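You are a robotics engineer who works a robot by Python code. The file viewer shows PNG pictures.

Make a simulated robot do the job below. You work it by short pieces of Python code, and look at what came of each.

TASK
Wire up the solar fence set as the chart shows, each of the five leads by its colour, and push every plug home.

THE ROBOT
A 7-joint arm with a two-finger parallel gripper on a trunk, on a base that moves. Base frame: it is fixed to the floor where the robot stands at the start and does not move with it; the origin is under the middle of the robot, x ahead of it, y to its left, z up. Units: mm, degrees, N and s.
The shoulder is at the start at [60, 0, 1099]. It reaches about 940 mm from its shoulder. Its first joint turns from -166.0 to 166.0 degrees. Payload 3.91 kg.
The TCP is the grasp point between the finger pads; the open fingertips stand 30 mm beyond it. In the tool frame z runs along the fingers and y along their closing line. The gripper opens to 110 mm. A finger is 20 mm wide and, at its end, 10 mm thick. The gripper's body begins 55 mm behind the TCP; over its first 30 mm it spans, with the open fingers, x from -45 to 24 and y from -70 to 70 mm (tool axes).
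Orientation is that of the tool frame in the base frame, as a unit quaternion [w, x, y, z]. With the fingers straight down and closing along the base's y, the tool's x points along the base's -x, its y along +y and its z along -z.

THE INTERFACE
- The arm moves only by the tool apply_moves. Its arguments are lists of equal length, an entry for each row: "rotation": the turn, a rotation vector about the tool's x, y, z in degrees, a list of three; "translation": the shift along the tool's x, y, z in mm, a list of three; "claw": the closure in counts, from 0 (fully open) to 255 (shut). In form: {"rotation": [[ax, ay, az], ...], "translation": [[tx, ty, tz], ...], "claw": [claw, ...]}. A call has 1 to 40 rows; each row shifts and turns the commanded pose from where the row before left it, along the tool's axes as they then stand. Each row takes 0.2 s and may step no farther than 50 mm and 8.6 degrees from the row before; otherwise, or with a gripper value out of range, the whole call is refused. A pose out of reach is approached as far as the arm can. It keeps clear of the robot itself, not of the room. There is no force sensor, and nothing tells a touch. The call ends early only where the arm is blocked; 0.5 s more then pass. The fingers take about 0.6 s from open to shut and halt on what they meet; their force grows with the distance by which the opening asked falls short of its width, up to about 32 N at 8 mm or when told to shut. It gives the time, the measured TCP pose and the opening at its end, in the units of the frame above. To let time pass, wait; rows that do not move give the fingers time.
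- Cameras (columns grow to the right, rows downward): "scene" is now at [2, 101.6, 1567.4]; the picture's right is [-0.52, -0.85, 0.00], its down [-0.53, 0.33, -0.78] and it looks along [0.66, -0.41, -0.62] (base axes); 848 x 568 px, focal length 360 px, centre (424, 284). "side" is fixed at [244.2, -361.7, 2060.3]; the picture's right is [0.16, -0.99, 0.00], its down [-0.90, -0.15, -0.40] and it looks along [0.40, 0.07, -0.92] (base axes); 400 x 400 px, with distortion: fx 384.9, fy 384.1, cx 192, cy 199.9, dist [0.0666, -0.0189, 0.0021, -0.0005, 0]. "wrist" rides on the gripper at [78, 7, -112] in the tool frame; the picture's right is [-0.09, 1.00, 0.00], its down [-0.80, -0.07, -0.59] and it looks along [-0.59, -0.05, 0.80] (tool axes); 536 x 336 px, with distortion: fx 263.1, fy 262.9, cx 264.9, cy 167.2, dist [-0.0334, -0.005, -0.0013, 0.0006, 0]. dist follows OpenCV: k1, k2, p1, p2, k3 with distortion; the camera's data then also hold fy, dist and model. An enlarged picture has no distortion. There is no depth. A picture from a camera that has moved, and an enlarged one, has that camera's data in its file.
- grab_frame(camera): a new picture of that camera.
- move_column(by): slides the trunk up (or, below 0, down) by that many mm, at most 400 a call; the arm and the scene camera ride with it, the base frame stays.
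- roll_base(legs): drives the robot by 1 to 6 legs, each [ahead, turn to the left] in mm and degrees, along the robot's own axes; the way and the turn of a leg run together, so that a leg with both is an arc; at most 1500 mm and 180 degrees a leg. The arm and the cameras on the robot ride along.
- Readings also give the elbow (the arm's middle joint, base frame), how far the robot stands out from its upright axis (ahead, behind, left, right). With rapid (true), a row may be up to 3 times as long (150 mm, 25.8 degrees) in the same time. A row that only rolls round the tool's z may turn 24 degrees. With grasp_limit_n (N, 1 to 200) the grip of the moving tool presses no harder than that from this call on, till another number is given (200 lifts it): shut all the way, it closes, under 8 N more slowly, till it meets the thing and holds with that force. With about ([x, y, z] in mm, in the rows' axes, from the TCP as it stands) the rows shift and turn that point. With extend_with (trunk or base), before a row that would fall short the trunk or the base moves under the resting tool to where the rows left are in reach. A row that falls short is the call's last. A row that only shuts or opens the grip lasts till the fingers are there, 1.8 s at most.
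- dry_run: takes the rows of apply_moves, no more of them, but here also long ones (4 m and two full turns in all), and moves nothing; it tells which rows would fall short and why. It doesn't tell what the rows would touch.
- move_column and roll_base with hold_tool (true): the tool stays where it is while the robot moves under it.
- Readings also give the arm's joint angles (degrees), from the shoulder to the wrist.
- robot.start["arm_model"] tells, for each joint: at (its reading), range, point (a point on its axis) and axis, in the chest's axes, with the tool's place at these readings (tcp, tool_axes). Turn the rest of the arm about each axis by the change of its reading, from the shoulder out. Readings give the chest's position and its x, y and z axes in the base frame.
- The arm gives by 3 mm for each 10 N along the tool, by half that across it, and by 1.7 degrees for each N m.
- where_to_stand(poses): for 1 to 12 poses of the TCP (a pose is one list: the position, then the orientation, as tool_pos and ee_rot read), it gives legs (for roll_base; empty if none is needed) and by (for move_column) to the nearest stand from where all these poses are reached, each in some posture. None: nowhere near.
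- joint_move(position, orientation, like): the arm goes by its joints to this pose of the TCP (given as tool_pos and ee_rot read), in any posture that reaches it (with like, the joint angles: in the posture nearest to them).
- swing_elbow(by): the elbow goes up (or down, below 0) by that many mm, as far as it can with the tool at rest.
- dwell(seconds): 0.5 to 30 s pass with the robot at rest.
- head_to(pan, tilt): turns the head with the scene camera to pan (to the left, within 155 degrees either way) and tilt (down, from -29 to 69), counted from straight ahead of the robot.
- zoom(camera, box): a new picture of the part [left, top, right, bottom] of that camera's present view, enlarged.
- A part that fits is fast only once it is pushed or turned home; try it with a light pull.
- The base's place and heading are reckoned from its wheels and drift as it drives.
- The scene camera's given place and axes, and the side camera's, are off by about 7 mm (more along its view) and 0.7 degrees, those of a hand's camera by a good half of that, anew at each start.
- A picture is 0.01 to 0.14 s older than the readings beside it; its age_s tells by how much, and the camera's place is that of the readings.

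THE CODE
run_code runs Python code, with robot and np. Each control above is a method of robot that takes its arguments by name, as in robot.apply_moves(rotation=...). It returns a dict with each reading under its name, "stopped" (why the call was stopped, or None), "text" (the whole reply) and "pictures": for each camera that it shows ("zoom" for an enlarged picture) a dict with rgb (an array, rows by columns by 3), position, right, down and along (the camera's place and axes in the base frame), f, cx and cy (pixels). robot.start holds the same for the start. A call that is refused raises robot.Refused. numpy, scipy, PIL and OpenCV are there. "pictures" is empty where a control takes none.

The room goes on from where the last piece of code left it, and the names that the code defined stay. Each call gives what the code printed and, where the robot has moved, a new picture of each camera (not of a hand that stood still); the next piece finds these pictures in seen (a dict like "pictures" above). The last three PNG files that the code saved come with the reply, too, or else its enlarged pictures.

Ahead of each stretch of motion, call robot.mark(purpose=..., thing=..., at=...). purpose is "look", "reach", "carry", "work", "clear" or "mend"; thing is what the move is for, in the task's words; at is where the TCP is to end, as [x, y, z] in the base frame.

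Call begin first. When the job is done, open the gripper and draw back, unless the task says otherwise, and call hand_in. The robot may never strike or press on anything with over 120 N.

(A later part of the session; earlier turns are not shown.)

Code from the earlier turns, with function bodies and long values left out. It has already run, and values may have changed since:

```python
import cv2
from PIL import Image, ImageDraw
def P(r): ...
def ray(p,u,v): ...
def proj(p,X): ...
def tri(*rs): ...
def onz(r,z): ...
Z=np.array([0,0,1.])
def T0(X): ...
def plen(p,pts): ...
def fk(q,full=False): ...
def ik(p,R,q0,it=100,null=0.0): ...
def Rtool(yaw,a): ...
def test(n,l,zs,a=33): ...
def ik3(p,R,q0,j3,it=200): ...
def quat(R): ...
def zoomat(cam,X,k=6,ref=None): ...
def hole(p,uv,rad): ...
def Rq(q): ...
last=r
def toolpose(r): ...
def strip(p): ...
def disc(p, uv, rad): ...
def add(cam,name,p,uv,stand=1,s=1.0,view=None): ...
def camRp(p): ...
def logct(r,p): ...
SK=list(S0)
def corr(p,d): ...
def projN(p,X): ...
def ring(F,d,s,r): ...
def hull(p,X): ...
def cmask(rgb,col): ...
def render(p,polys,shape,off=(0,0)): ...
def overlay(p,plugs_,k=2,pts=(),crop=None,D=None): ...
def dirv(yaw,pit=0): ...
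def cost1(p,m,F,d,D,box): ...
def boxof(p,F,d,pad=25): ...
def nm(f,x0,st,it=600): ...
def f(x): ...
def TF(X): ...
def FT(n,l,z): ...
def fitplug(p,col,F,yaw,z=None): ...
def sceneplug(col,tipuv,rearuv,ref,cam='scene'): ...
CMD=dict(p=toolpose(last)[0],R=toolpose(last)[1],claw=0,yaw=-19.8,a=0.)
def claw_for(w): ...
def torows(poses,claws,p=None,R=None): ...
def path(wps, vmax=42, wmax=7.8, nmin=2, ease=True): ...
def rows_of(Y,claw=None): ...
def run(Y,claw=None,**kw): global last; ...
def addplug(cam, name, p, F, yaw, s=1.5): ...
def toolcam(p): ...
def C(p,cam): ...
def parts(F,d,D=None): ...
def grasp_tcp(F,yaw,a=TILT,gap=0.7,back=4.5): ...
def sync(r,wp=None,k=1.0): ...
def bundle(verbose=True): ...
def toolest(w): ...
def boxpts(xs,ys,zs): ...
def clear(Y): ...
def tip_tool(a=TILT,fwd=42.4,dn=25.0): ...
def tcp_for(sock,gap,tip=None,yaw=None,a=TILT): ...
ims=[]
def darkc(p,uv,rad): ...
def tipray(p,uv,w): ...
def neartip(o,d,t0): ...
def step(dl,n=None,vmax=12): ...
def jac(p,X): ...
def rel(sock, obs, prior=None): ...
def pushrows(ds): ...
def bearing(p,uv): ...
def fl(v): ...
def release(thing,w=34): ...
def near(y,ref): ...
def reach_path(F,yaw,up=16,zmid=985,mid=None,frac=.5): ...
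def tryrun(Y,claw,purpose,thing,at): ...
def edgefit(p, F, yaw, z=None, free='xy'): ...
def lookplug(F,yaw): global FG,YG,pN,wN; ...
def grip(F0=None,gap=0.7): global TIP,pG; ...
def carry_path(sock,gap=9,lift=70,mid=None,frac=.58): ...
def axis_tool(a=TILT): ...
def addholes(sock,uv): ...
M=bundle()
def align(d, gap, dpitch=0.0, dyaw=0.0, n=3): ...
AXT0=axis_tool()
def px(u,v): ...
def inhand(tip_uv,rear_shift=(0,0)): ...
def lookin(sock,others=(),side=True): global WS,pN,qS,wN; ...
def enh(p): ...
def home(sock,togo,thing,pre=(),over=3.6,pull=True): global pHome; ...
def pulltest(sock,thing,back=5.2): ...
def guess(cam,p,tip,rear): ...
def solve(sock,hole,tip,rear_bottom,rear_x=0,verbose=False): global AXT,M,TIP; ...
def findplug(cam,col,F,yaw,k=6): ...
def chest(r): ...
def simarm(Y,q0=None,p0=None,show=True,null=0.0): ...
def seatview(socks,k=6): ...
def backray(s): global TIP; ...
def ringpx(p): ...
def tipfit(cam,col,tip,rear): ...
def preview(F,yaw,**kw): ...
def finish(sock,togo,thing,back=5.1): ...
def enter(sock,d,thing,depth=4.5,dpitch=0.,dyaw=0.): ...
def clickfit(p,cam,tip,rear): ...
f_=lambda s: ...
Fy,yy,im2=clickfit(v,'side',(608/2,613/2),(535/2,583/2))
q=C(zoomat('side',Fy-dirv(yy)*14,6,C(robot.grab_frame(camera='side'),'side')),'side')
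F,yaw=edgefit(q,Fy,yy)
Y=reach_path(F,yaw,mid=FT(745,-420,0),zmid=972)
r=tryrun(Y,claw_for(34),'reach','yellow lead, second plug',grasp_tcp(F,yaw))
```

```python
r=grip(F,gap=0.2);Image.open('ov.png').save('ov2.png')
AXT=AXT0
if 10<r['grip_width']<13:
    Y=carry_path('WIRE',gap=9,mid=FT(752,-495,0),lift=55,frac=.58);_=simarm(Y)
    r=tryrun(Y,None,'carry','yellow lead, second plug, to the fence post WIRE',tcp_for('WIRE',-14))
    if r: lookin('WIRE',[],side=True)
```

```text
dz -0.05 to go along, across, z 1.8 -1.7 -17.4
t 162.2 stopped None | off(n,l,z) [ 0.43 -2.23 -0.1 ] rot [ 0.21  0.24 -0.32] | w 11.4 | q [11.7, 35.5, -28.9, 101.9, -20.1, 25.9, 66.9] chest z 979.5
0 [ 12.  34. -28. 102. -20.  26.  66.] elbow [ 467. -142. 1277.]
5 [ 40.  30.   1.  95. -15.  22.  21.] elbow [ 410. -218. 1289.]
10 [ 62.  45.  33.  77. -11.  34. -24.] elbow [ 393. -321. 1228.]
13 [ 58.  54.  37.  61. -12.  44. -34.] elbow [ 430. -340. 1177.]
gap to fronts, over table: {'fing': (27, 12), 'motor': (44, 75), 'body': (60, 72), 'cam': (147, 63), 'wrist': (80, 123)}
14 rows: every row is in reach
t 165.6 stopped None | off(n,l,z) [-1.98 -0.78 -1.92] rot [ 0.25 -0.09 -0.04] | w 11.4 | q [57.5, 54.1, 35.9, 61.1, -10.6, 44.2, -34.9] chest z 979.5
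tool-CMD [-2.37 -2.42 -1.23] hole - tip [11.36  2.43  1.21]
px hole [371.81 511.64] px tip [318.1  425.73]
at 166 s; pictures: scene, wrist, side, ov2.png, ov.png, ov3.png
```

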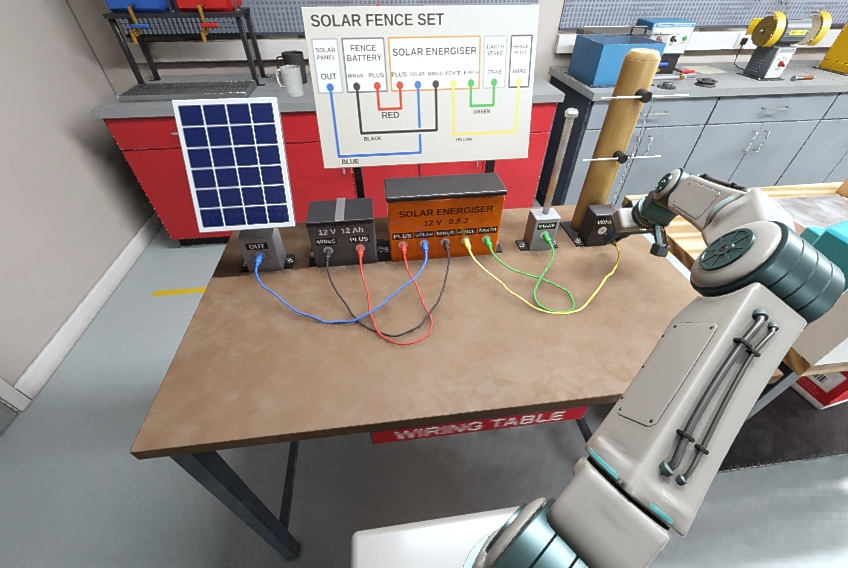

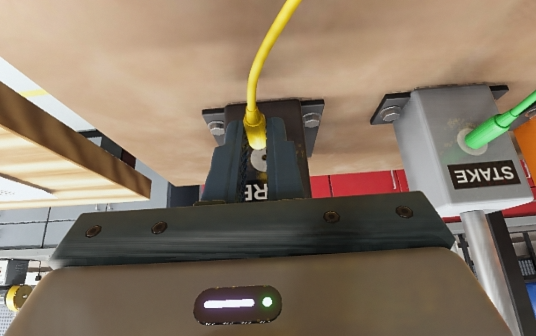

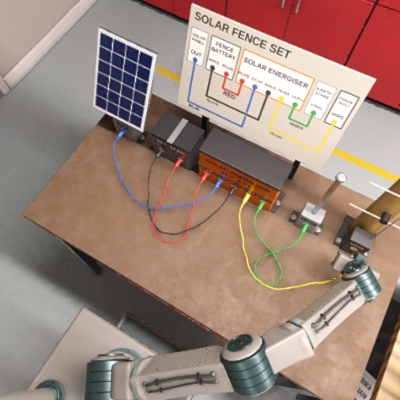

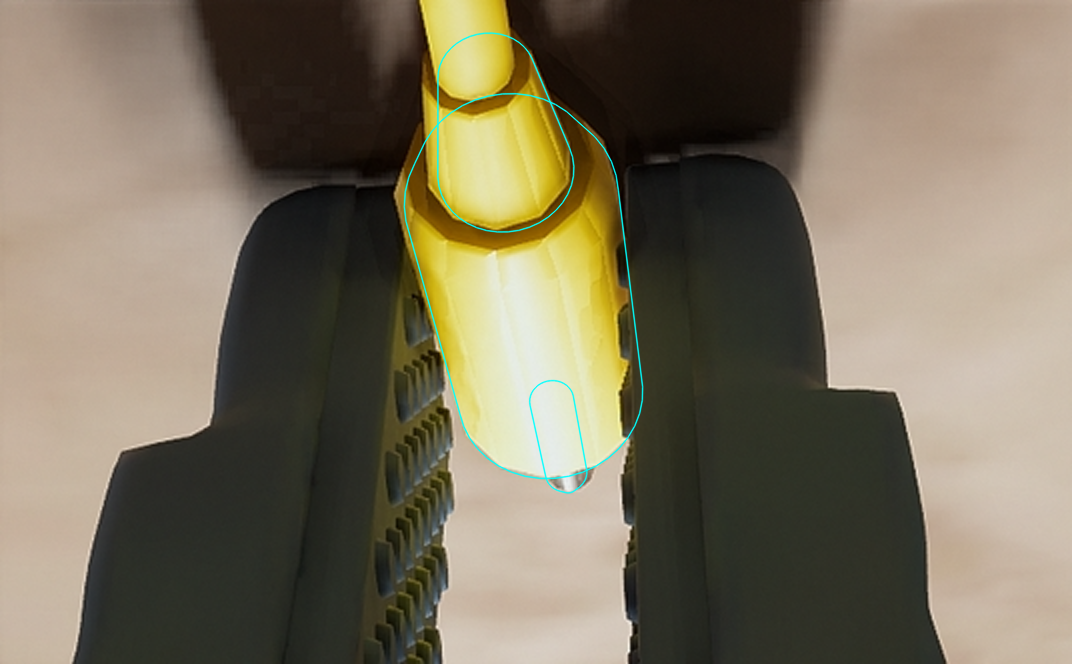

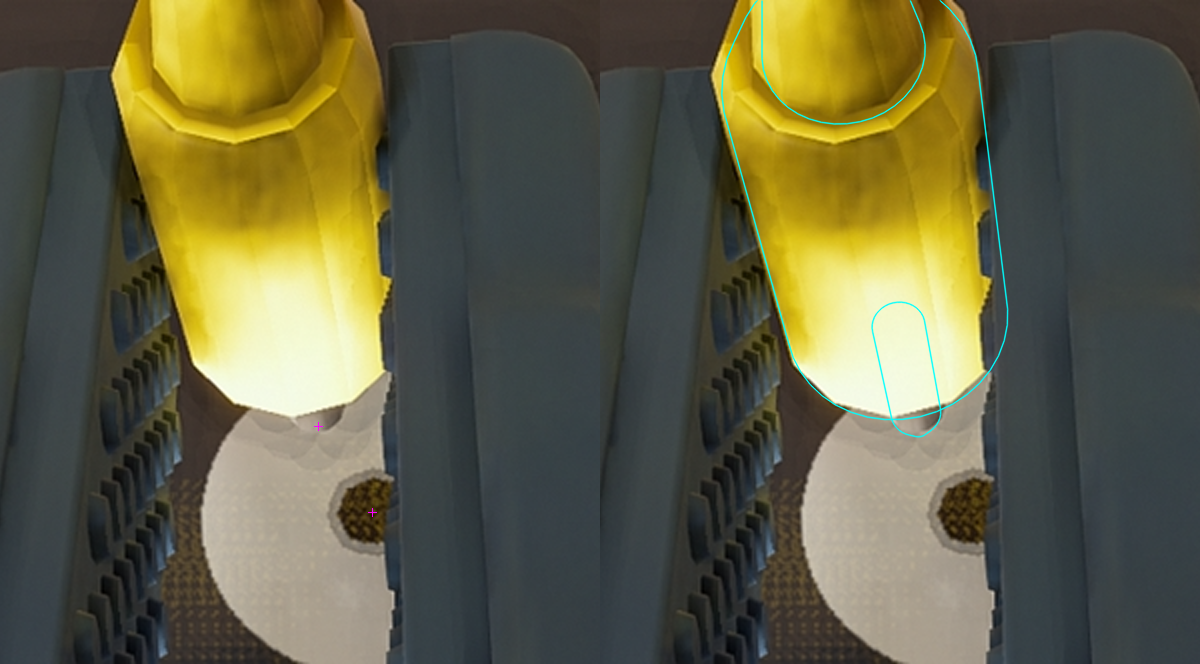

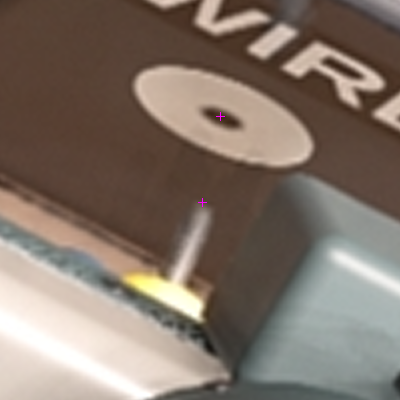

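```python
d=solve('WIRE',(376,511),(318,422),115,-3)
x=rel('WIRE',[(pN,px(376,511)-px(318,422),1.5),(qS,((222-202)/4,(117-207)/4),.7)])
```

```text
tip [-22.14   0.    43.94] plug pitch 0.0 yaw 0.0
hole - tip [11.18  2.7   1.52] | V [-0.1   0.01  0.   -0.   -0.01 -0.  ]
hole - tip [11.69  2.75  1.65] res [-0.48  0.16 -0.81 -0.29]
at 166 s; pictures: ov.png
```

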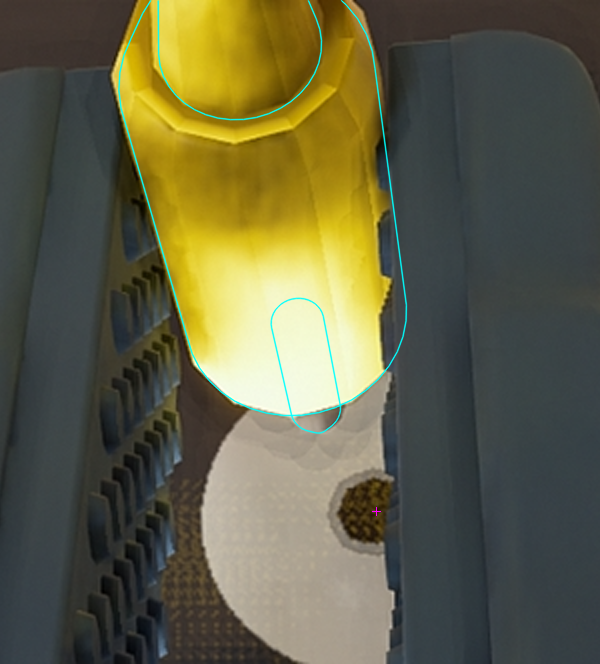

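```python
enter('WIRE',np.array([11.5,2.7,1.3]),'yellow plug in the fence post WIRE')
```

```text
t 167.3 stopped None | off(n,l,z) [ 1.05  0.74 -0.58] rot [ 0.3   0.02 -0.15] | w 11.4 | q [55.0, 55.9, 35.1, 56.7, -10.9, 46.3, -34.1] chest z 979.5
tool-CMD [-0.02  0.15 -0.07] hole - tip [-4.73 -0.22  0.41]
px hole [308.09 396.18] px tip [318. 422.]
lag 0.5 [(414, 217), (564, 77)]
at 167 s; pictures: scene, wrist, side, ov.png
```

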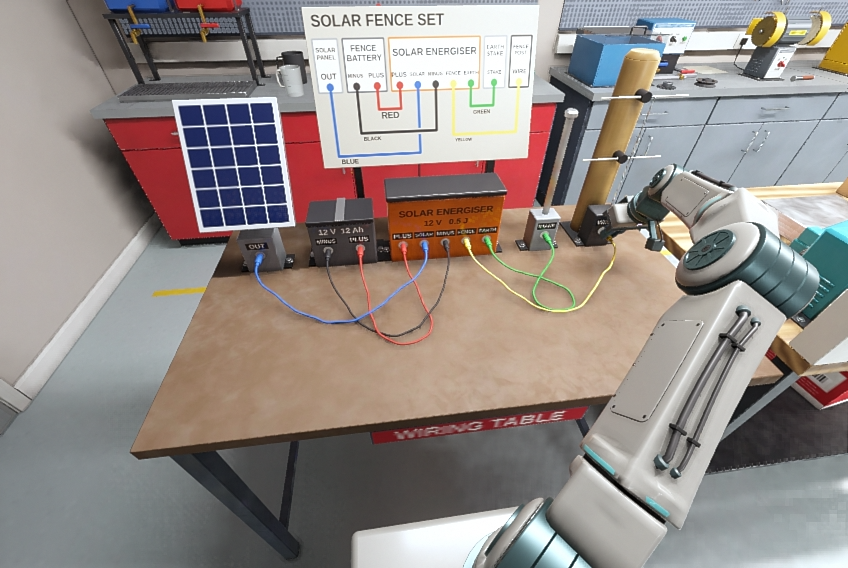

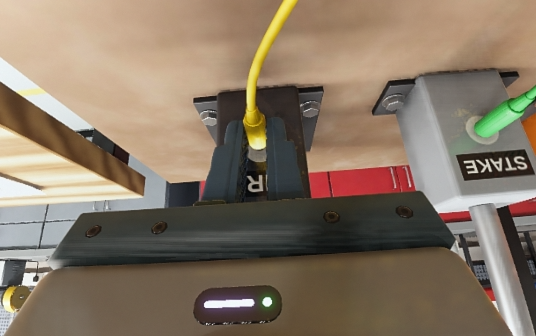

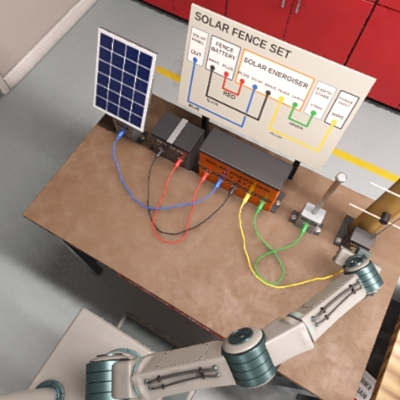

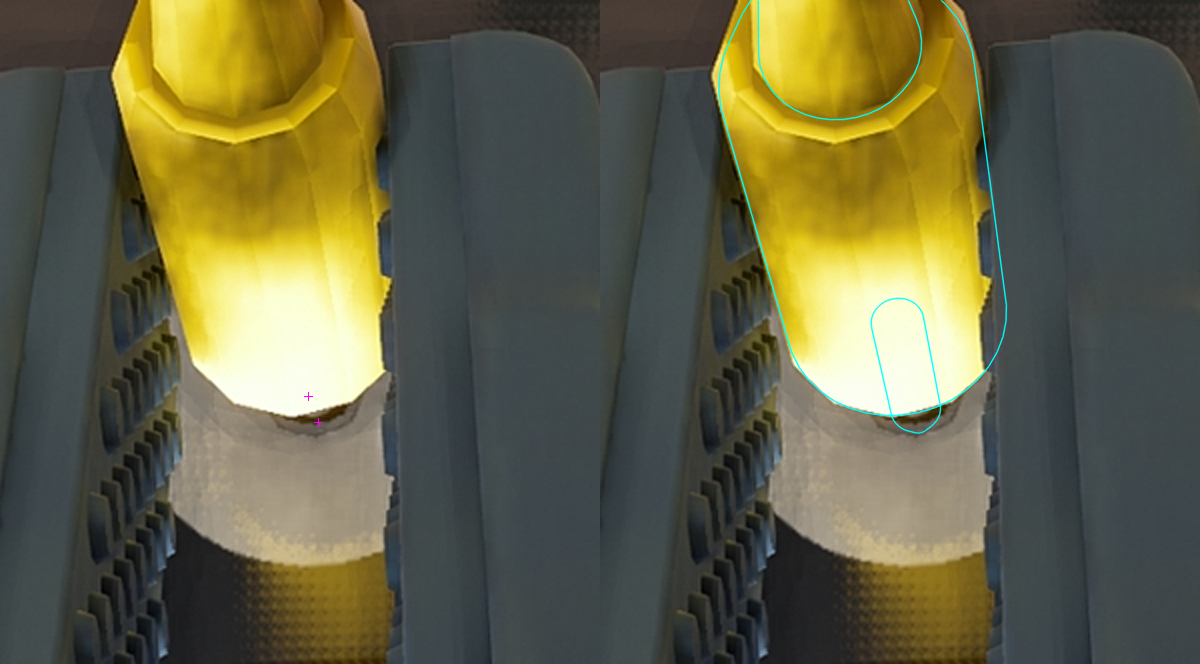

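```python
seatview(['STAKE']);Image.open('ov2.png').save('ov3.png')
ok=finish('WIRE',10.0,'yellow plug in the fence post WIRE',back=5.4)
```

```text
t 168.5 stopped None | off(n,l,z) [-2.04  0.09  0.22] rot [ 0.52  0.46 -0.23] | w 11.4 | q [53.0, 57.7, 34.4, 52.4, -11.3, 48.7, -33.7] chest z 979.4
tool-CMD [-3.1  -0.67 -0.36] hole - tip [-15.47   0.59   1.  ]
px hole [306.17 323.1 ] px tip [318. 422.]
lag -2.6
[(414, 130), (436, 20), (496, 66)]
ring 82
t 169.2 stopped None | off(n,l,z) [ 3.03  0.39 -0.18] rot [ 0.18 -0.22 -0.3 ] | w 11.4 | q [53.7, 57.0, 34.6, 54.1, -11.1, 47.0, -33.7] chest z 979.7
tool-CMD [ 1.38 -0.09 -0.6 ] hole - tip [-14.83   0.23   0.76]
px hole [300.1  327.66] px tip [318. 422.]
lag 2.2
[(414, 136), (436, 21), (498, 62)]
at 169 s; pictures: scene, wrist, side, ov3.png, ov.png, ov2.png
```

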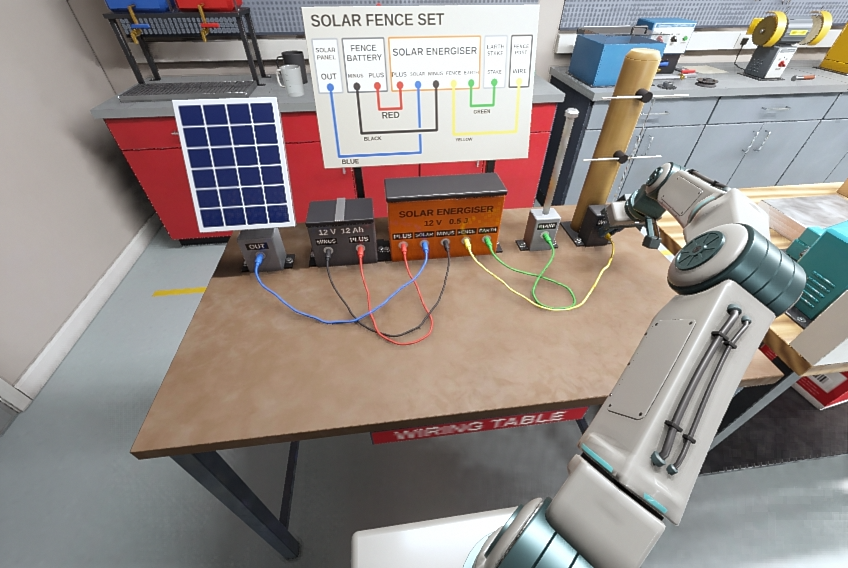

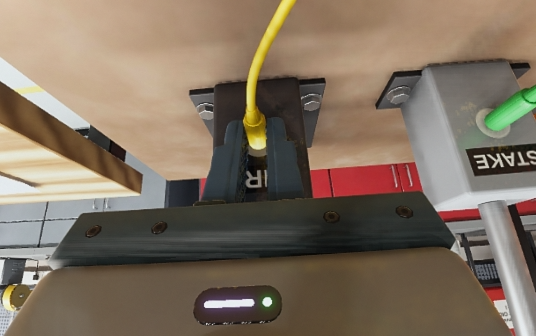

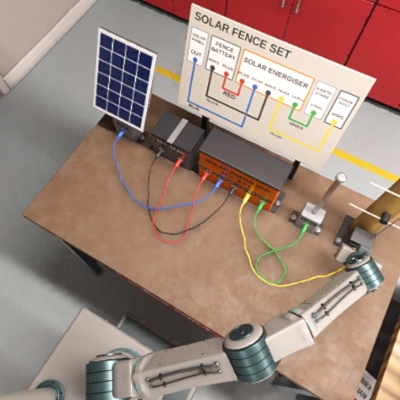

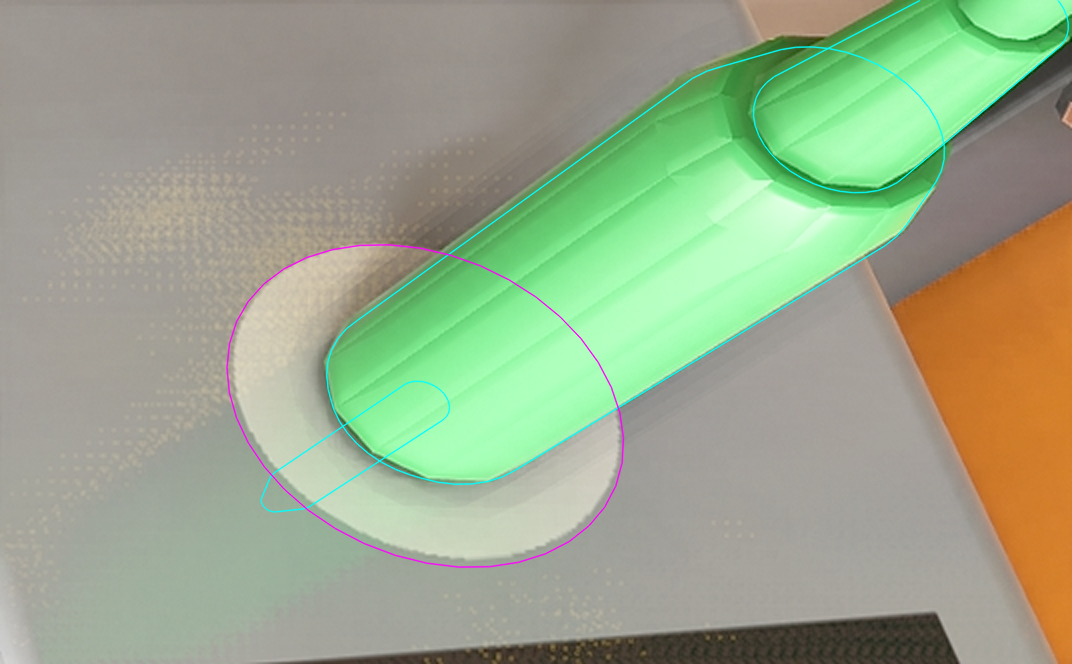

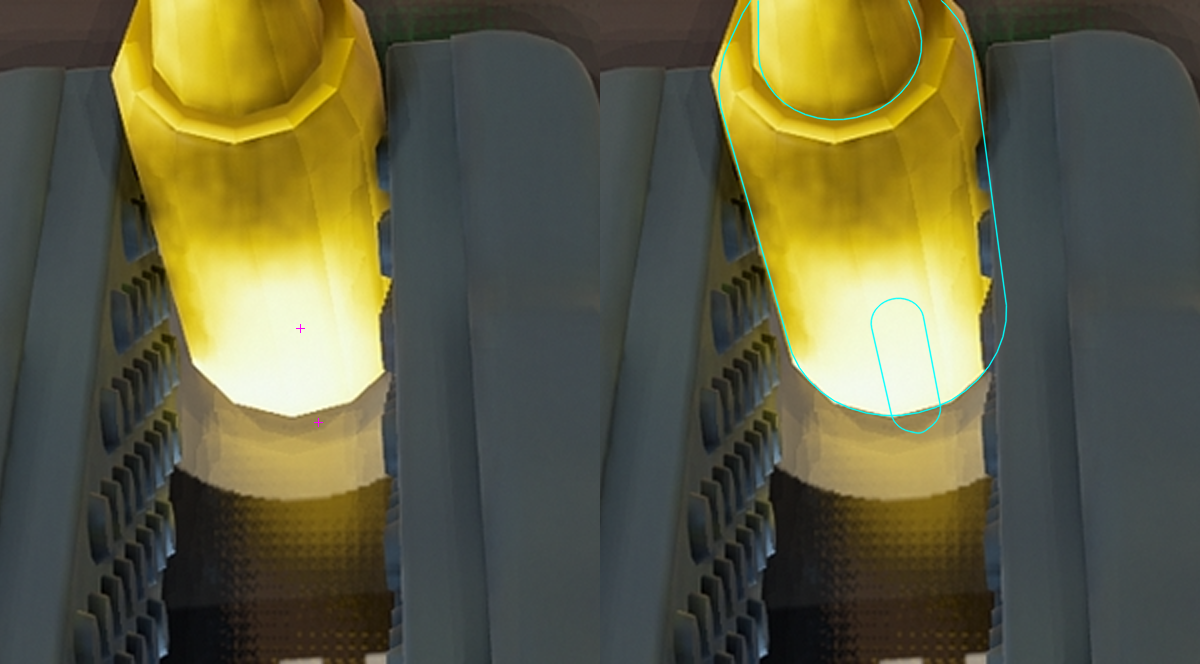

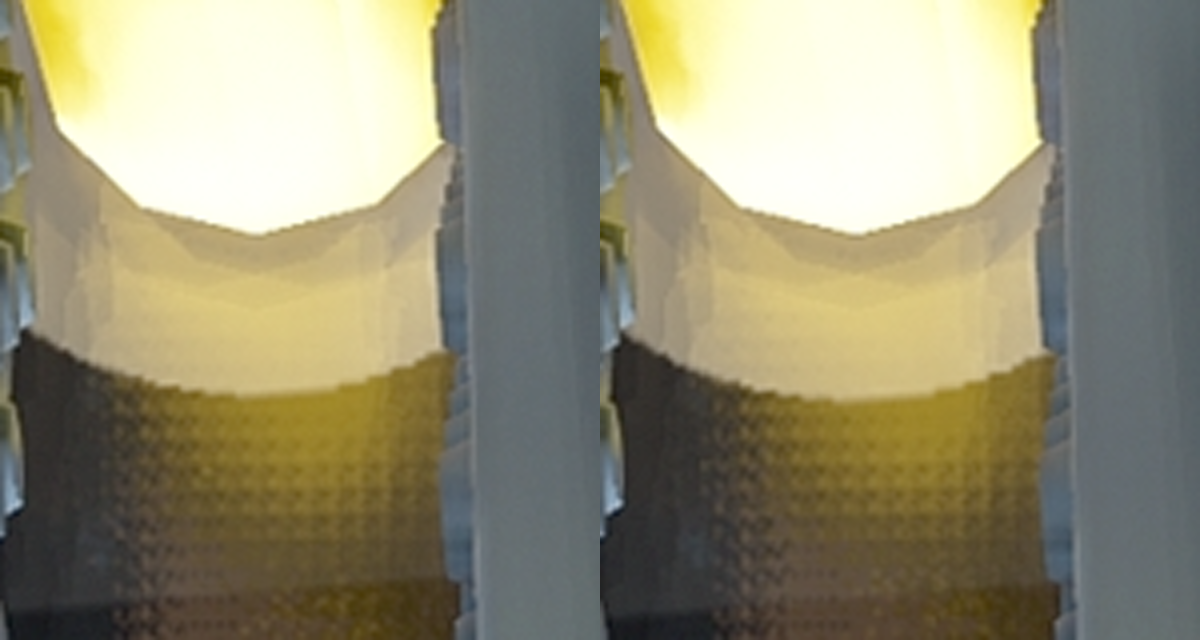

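```python
p0=CMD['p'].copy();end=p0-M['N']*170+Z*150-M['L']*10
robot.mark(purpose='clear',thing='yellow plug in the fence post WIRE',at=fl(end))
offs=[(1.2,0,0),(1.2,0,0),(-4,0,6),(-14,0,20),(-34,-1,42),(-62,-3,68),(-94,-5,94),(-124,-7,117),(-150,-9,136),(-165,-10,146),(-170,-10,150)]
Y=pushrows(offs);cl=[claw_for(w) for w in(20,32,38,46,58,72,86,100,110,110,110)]
_=simarm(Y);d=robot.dry_run(**rows_of(Y,cl));print(d['text'])
if 'every row' in d['text']: r=run(Y,cl)
def sheet(cam,k,half,model=True):
    ref=C(robot.grab_frame(camera=cam),cam);ims=[];keep={}
    for s_ in SK:
        c=M['X'][s_]-M['N']*16;q=C(zoomat(cam,c,6,ref),cam);keep[s_]=q
        ims.append(overlay(q,[(M['X'][s_],M['N'])] if model else [],k,crop=(c,half)))
    return np.vstack([np.hstack(ims[:5]),np.hstack(ims[5:])]),keep
im,KS=sheet('side',3,150);Image.fromarray(im).save('ov.png')
im,KC=sheet('scene',2,150);Image.fromarray(im).save('ov2.png')
```

```text
0 [ 54.  57.  35.  54. -11.  47. -34.] elbow [ 453. -333. 1160.]
5 [ 62.  46.  38.  65.  -8.  49. -36.] elbow [ 395. -326. 1221.]
10 [ 79.  33.  45.  76.  -1.  54. -43.] elbow [ 308. -296. 1283.]
10 [ 79.  33.  45.  76.  -1.  54. -43.] elbow [ 308. -296. 1283.]
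every row is in reach
t 171.8 stopped None | off(n,l,z) [3.76 0.75 0.92] rot [-0.04  0.19 -0.15] | w 109.5 | q [78.8, 33.4, 45.6, 75.6, -1.7, 54.2, -42.5] chest z 979.8
at 172 s; pictures: scene, wrist, side, ov.png, ov2.png
```

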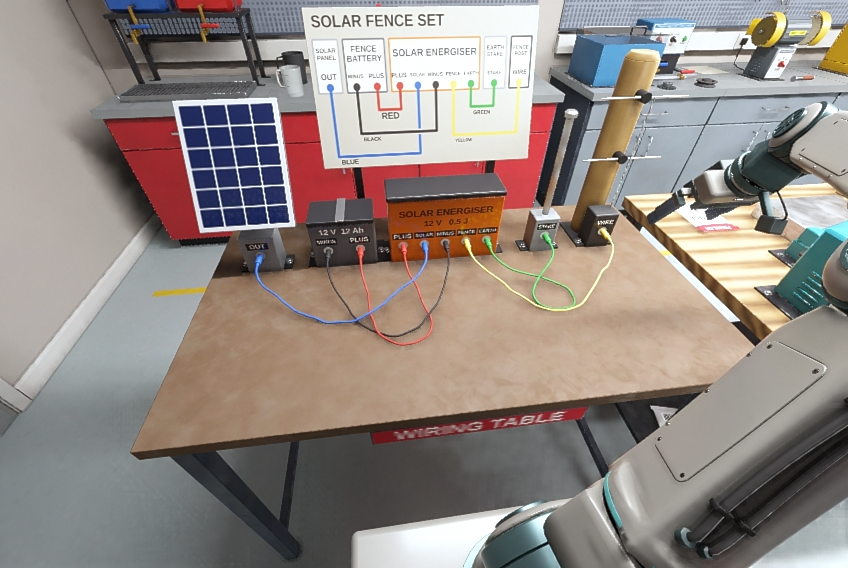

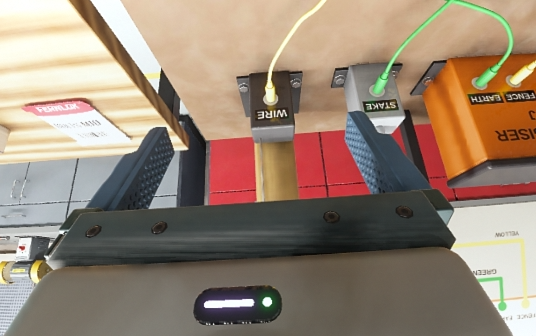

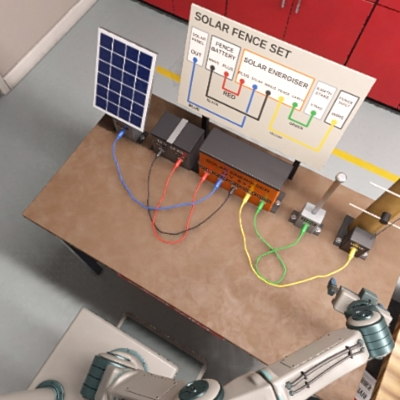

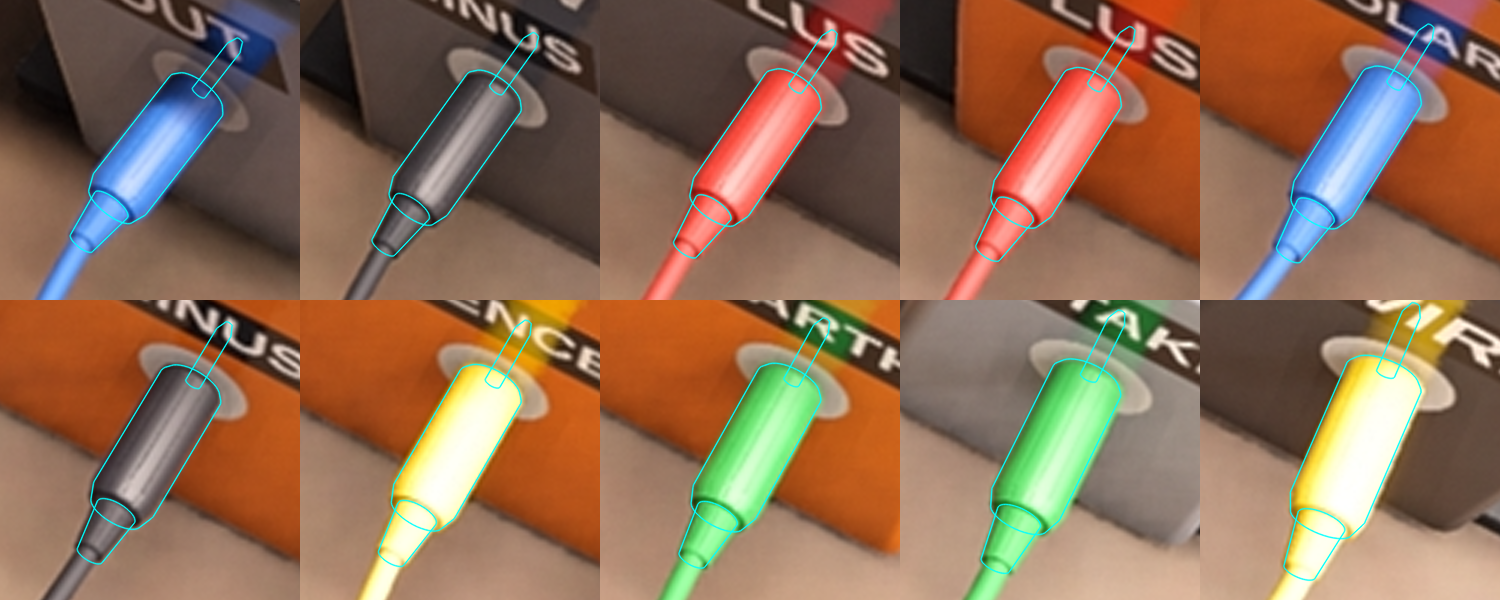

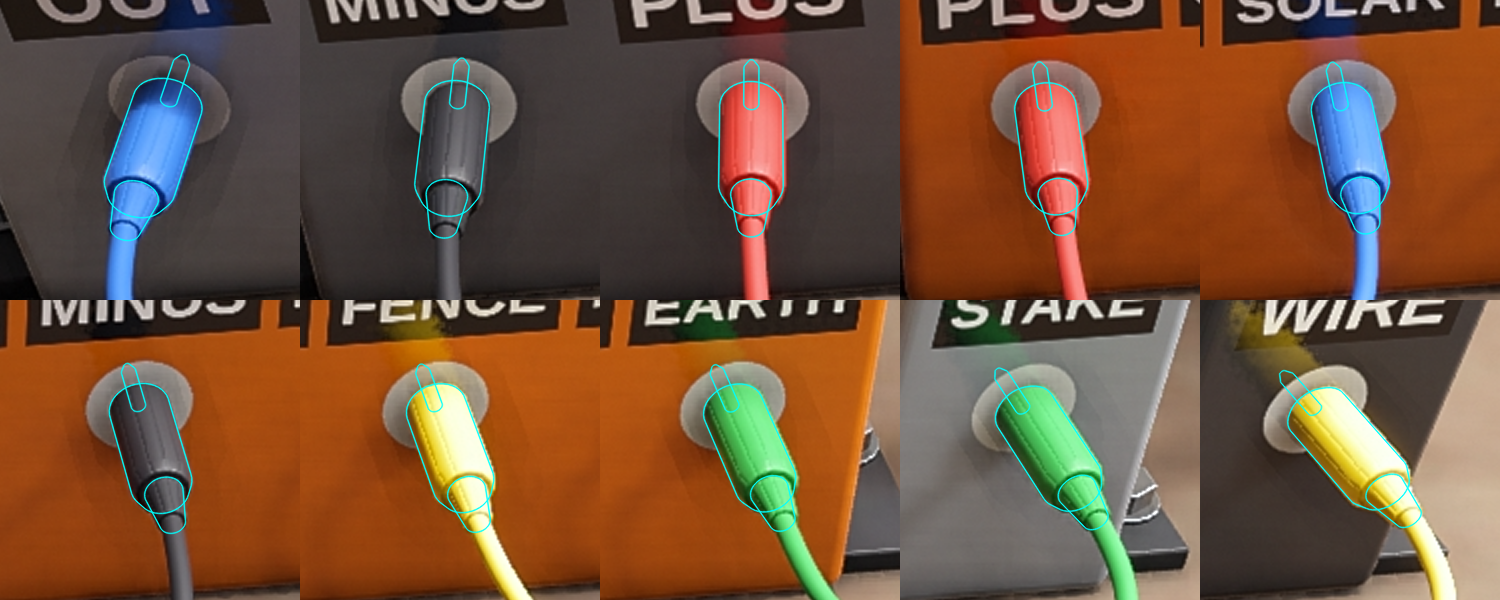

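```python
import glob,os
now=KC['BMIN']['rgb'];c=projN(KC['BMIN'],M['X']['BMIN']).astype(int)
tmpl=now[c[1]-62:c[1]-8,c[0]-60:c[0]+60];best=[]
for f_ in sorted(glob.glob('*_zoom.png')):
    a=np.array(Image.open(f_).convert('RGB'))
    if a.shape!=now.shape: continue
    m=cv2.matchTemplate(a,tmpl,cv2.TM_CCOEFF_NORMED);_,mx,_,loc=cv2.minMaxLoc(m)
    if mx>0.9: best.append((f_,round(mx,3),loc))
print(best)
tiles=[]
for f_,mx,loc in best:
    a=np.array(Image.open(f_).convert('RGB'));x,y=loc[0]+60,loc[1]+62
    if y+95<a.shape[0] and x-35>0 and x+35<a.shape[1]:
        t=cv2.resize(a[y-28:y+95,x-35:x+35],None,fx=5,fy=5,interpolation=cv2.INTER_CUBIC);t=(np.clip(t/200.,0,1)**.7*255).astype(np.uint8);cv2.putText(t,f_[:4],(5,20),0,.7,(255,255,0),2);tiles.append(t)
Image.fromarray(np.hstack(tiles[-5:])).save('ov.png')
ims=[]
for s_ in('BMIN','BPLUS','EMIN'):
    q=dict(KS[s_]);q['rgb']=(np.clip(q['rgb']/220.,0,1)**.7*255).astype(np.uint8);cc=M['X'][s_]-M['N']*18
    ims.append(overlay(q,[(M['X'][s_],M['N'])],6,crop=(cc,250)))
Image.fromarray(np.hstack(ims)).save('ov2.png')
```

```text
[]
Traceback (most recent call last):
  File "code99", line 16, in <module>
    Image.fromarray(np.hstack(tiles[-5:])).save('ov.png')
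                    ~~~~~~~~~^^^^^^^^^^^^
ValueError: need at least one array to concatenate
at 172 s; pictures: none, as the robot has not moved
```

```python
print(os.getcwd(),len(os.listdir('.')),sorted(os.listdir('.'))[:8],sorted(os.listdir('.'))[-25:])
ims=[]
for s_ in('BMIN','BPLUS','EMIN'):
    q=dict(KS[s_]);q['rgb']=(np.clip(q['rgb']/220.,0,1)**.7*255).astype(np.uint8);cc=M['X'][s_]-M['N']*18
    a=overlay(q,[(M['X'][s_],M['N'])],6,crop=(cc,250))
    q=dict(KC[s_]);q['rgb']=(np.clip(q['rgb']/220.,0,1)**.7*255).astype(np.uint8)
    ims.append(np.vstack([a,overlay(q,[(M['X'][s_],M['N'])],4,crop=(cc,250))]))
Image.fromarray(np.hstack(ims)).save('ov2.png')
```

```text
/workdir/runs/start0 18 ['.link', '.mark', '.new', '.shown', 'a1.png', 'a2.png', 'a3.png', 'big.png'] ['.link', '.mark', '.new', '.shown', 'a1.png', 'a2.png', 'a3.png', 'big.png', 'f.png', 'h1.png', 'h2.png', 'holes.png', 'now.json', 'ov.png', 'ov2.png', 'ov3.png', 'pics', 'printed.txt']
at 172 s; pictures: ov2.png
```

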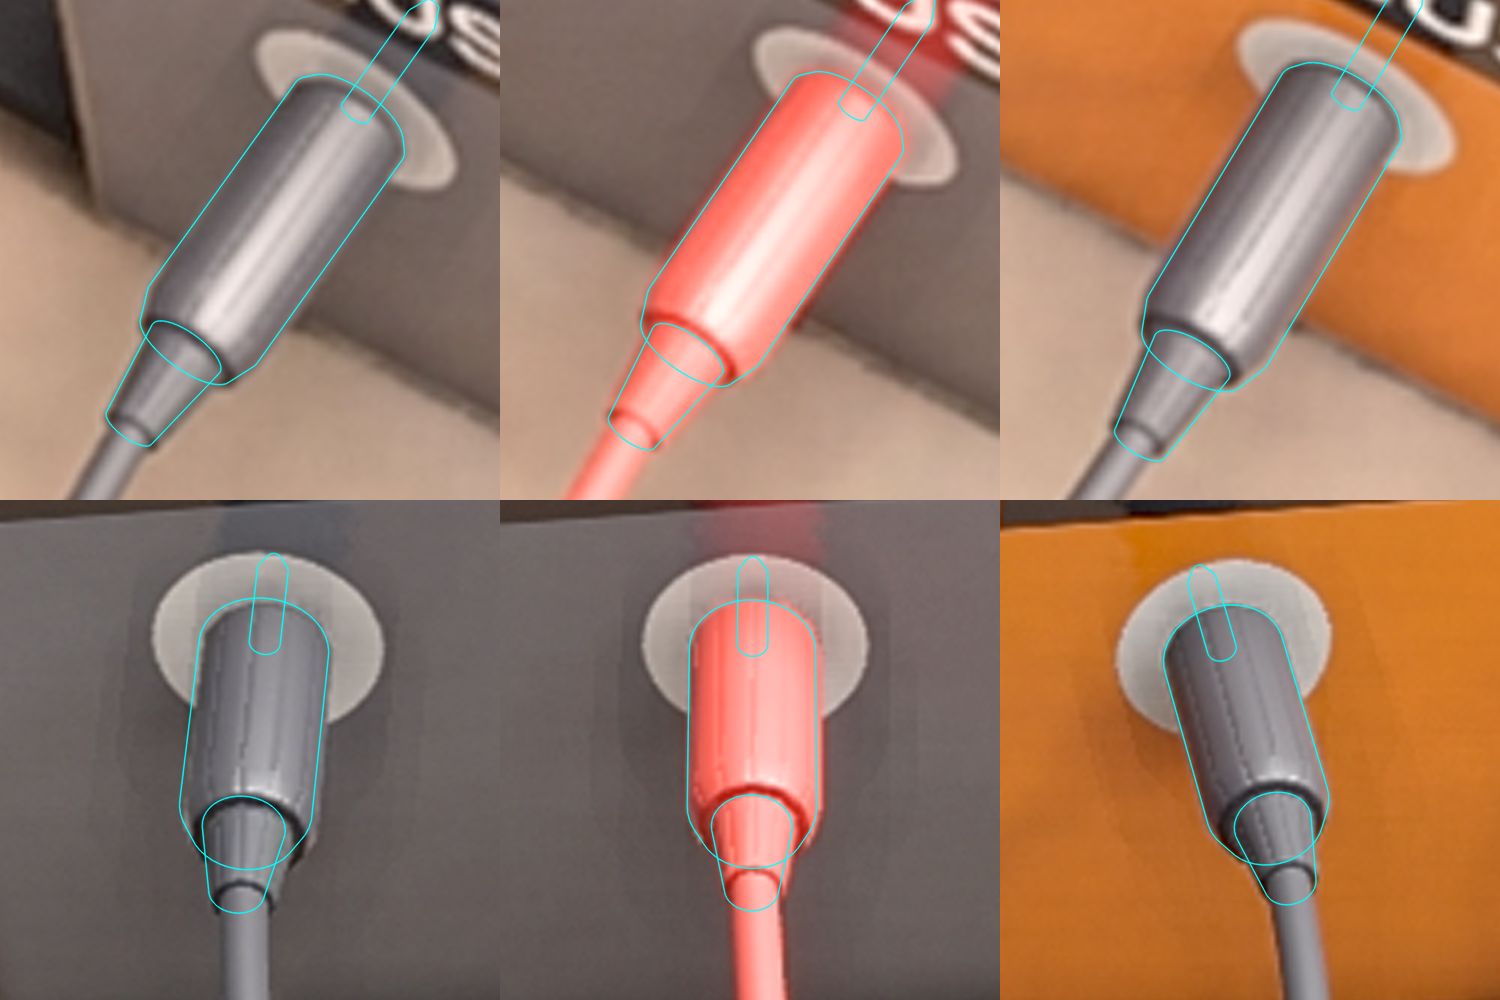

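```python
best=[]
for f_ in sorted(glob.glob('pics/*_zoom.png')):
    a=np.array(Image.open(f_).convert('RGB'))
    if a.shape!=now.shape: continue
    m=cv2.matchTemplate(a,tmpl,cv2.TM_CCOEFF_NORMED);_,mx,_,loc=cv2.minMaxLoc(m)
    if mx>0.9: best.append((f_,round(mx,3),loc))
print(best)
def sub(a,t,near):
    x,y=near;h,w=t.shape[:2];reg=a[y-6:y+h+6,x-6:x+w+6]
    m=cv2.matchTemplate(cv2.resize(reg,None,fx=4,fy=4,interpolation=cv2.INTER_CUBIC),cv2.resize(t,None,fx=4,fy=4,interpolation=cv2.INTER_CUBIC),cv2.TM_CCOEFF_NORMED)
    _,mx,_,loc=cv2.minMaxLoc(m);return np.array(loc)/4-6,round(mx,2)
tiles=[];t2=now[c[1]+32:c[1]+68,c[0]-22:c[0]+14]
for f_,mx,loc in best:
    a=np.array(Image.open(f_).convert('RGB'));x,y=loc[0]+60,loc[1]+62
    if y+95<a.shape[0] and x-66>0 and x+66<a.shape[1] and y>70:
        d1,_=sub(a,tmpl,loc);d2,q2=sub(a,t2,(x-22,y+32));print(f_,'rear of plug against label, px (0.4 mm each)',d2-d1,q2)
        t=cv2.resize(a[y-28:y+95,x-35:x+35],None,fx=4,fy=4,interpolation=cv2.INTER_CUBIC);t=(np.clip(t/200.,0,1)**.7*255).astype(np.uint8);cv2.putText(t,os.path.basename(f_)[:4],(5,20),0,.7,(255,255,0),2);tiles.append(t)
if tiles: Image.fromarray(np.hstack(tiles[-6:])).save('ov.png')
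```

```text
[('pics/047_zoom.png', 0.974, (364, 224)), ('pics/048_zoom.png', 0.978, (178, 236)), ('pics/062_zoom.png', 0.963, (362, 221)), ('pics/063_zoom.png', 0.941, (169, 235)), ('pics/224_zoom.png', 0.952, (365, 198)), ('pics/513_zoom.png', 1.0, (366, 197)), ('pics/514_zoom.png', 0.982, (171, 211))]
pics/047_zoom.png rear of plug against label, px (0.4 mm each) [-5.   1.5] 0.29
pics/048_zoom.png rear of plug against label, px (0.4 mm each) [-4.25  4.75] 0.27
pics/062_zoom.png rear of plug against label, px (0.4 mm each) [-1.75 -1.75] 0.27
pics/063_zoom.png rear of plug against label, px (0.4 mm each) [-5.75  6.  ] 0.32
pics/224_zoom.png rear of plug against label, px (0.4 mm each) [0.   0.75] 0.98
pics/513_zoom.png rear of plug against label, px (0.4 mm each) [0. 0.] 1.0
pics/514_zoom.png rear of plug against label, px (0.4 mm each) [0.   0.25] 0.99
at 172 s; pictures: ov.png
```

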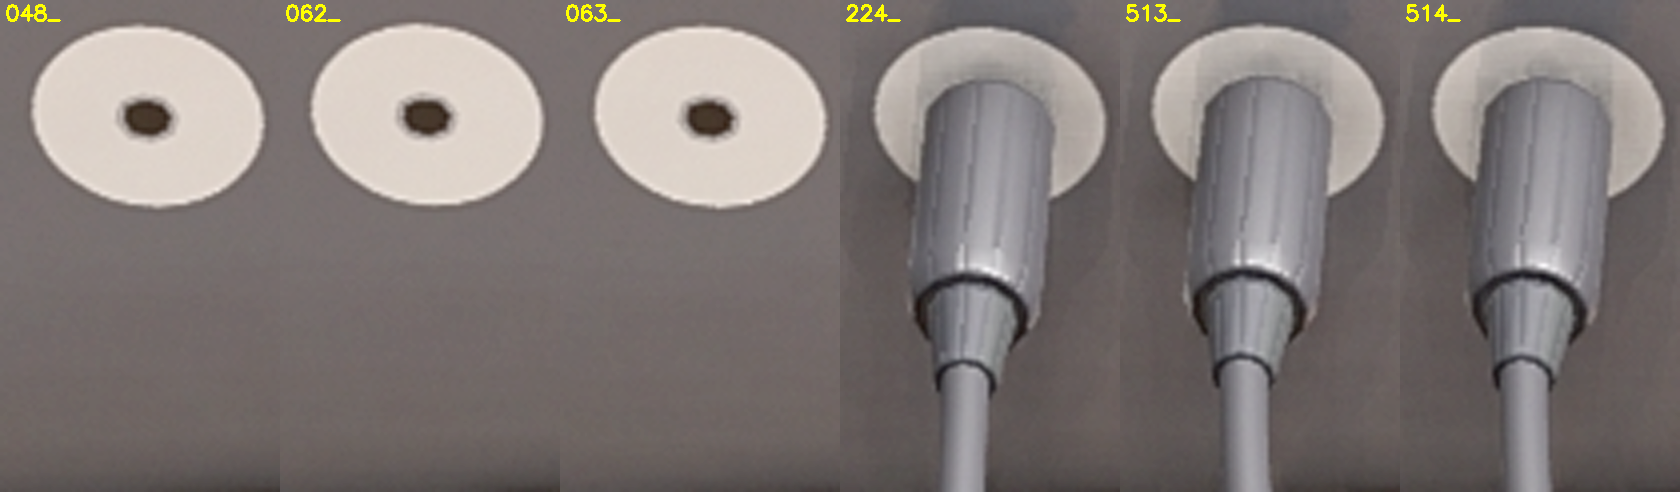

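Request:
hand_in()

```text
Handed in.
```

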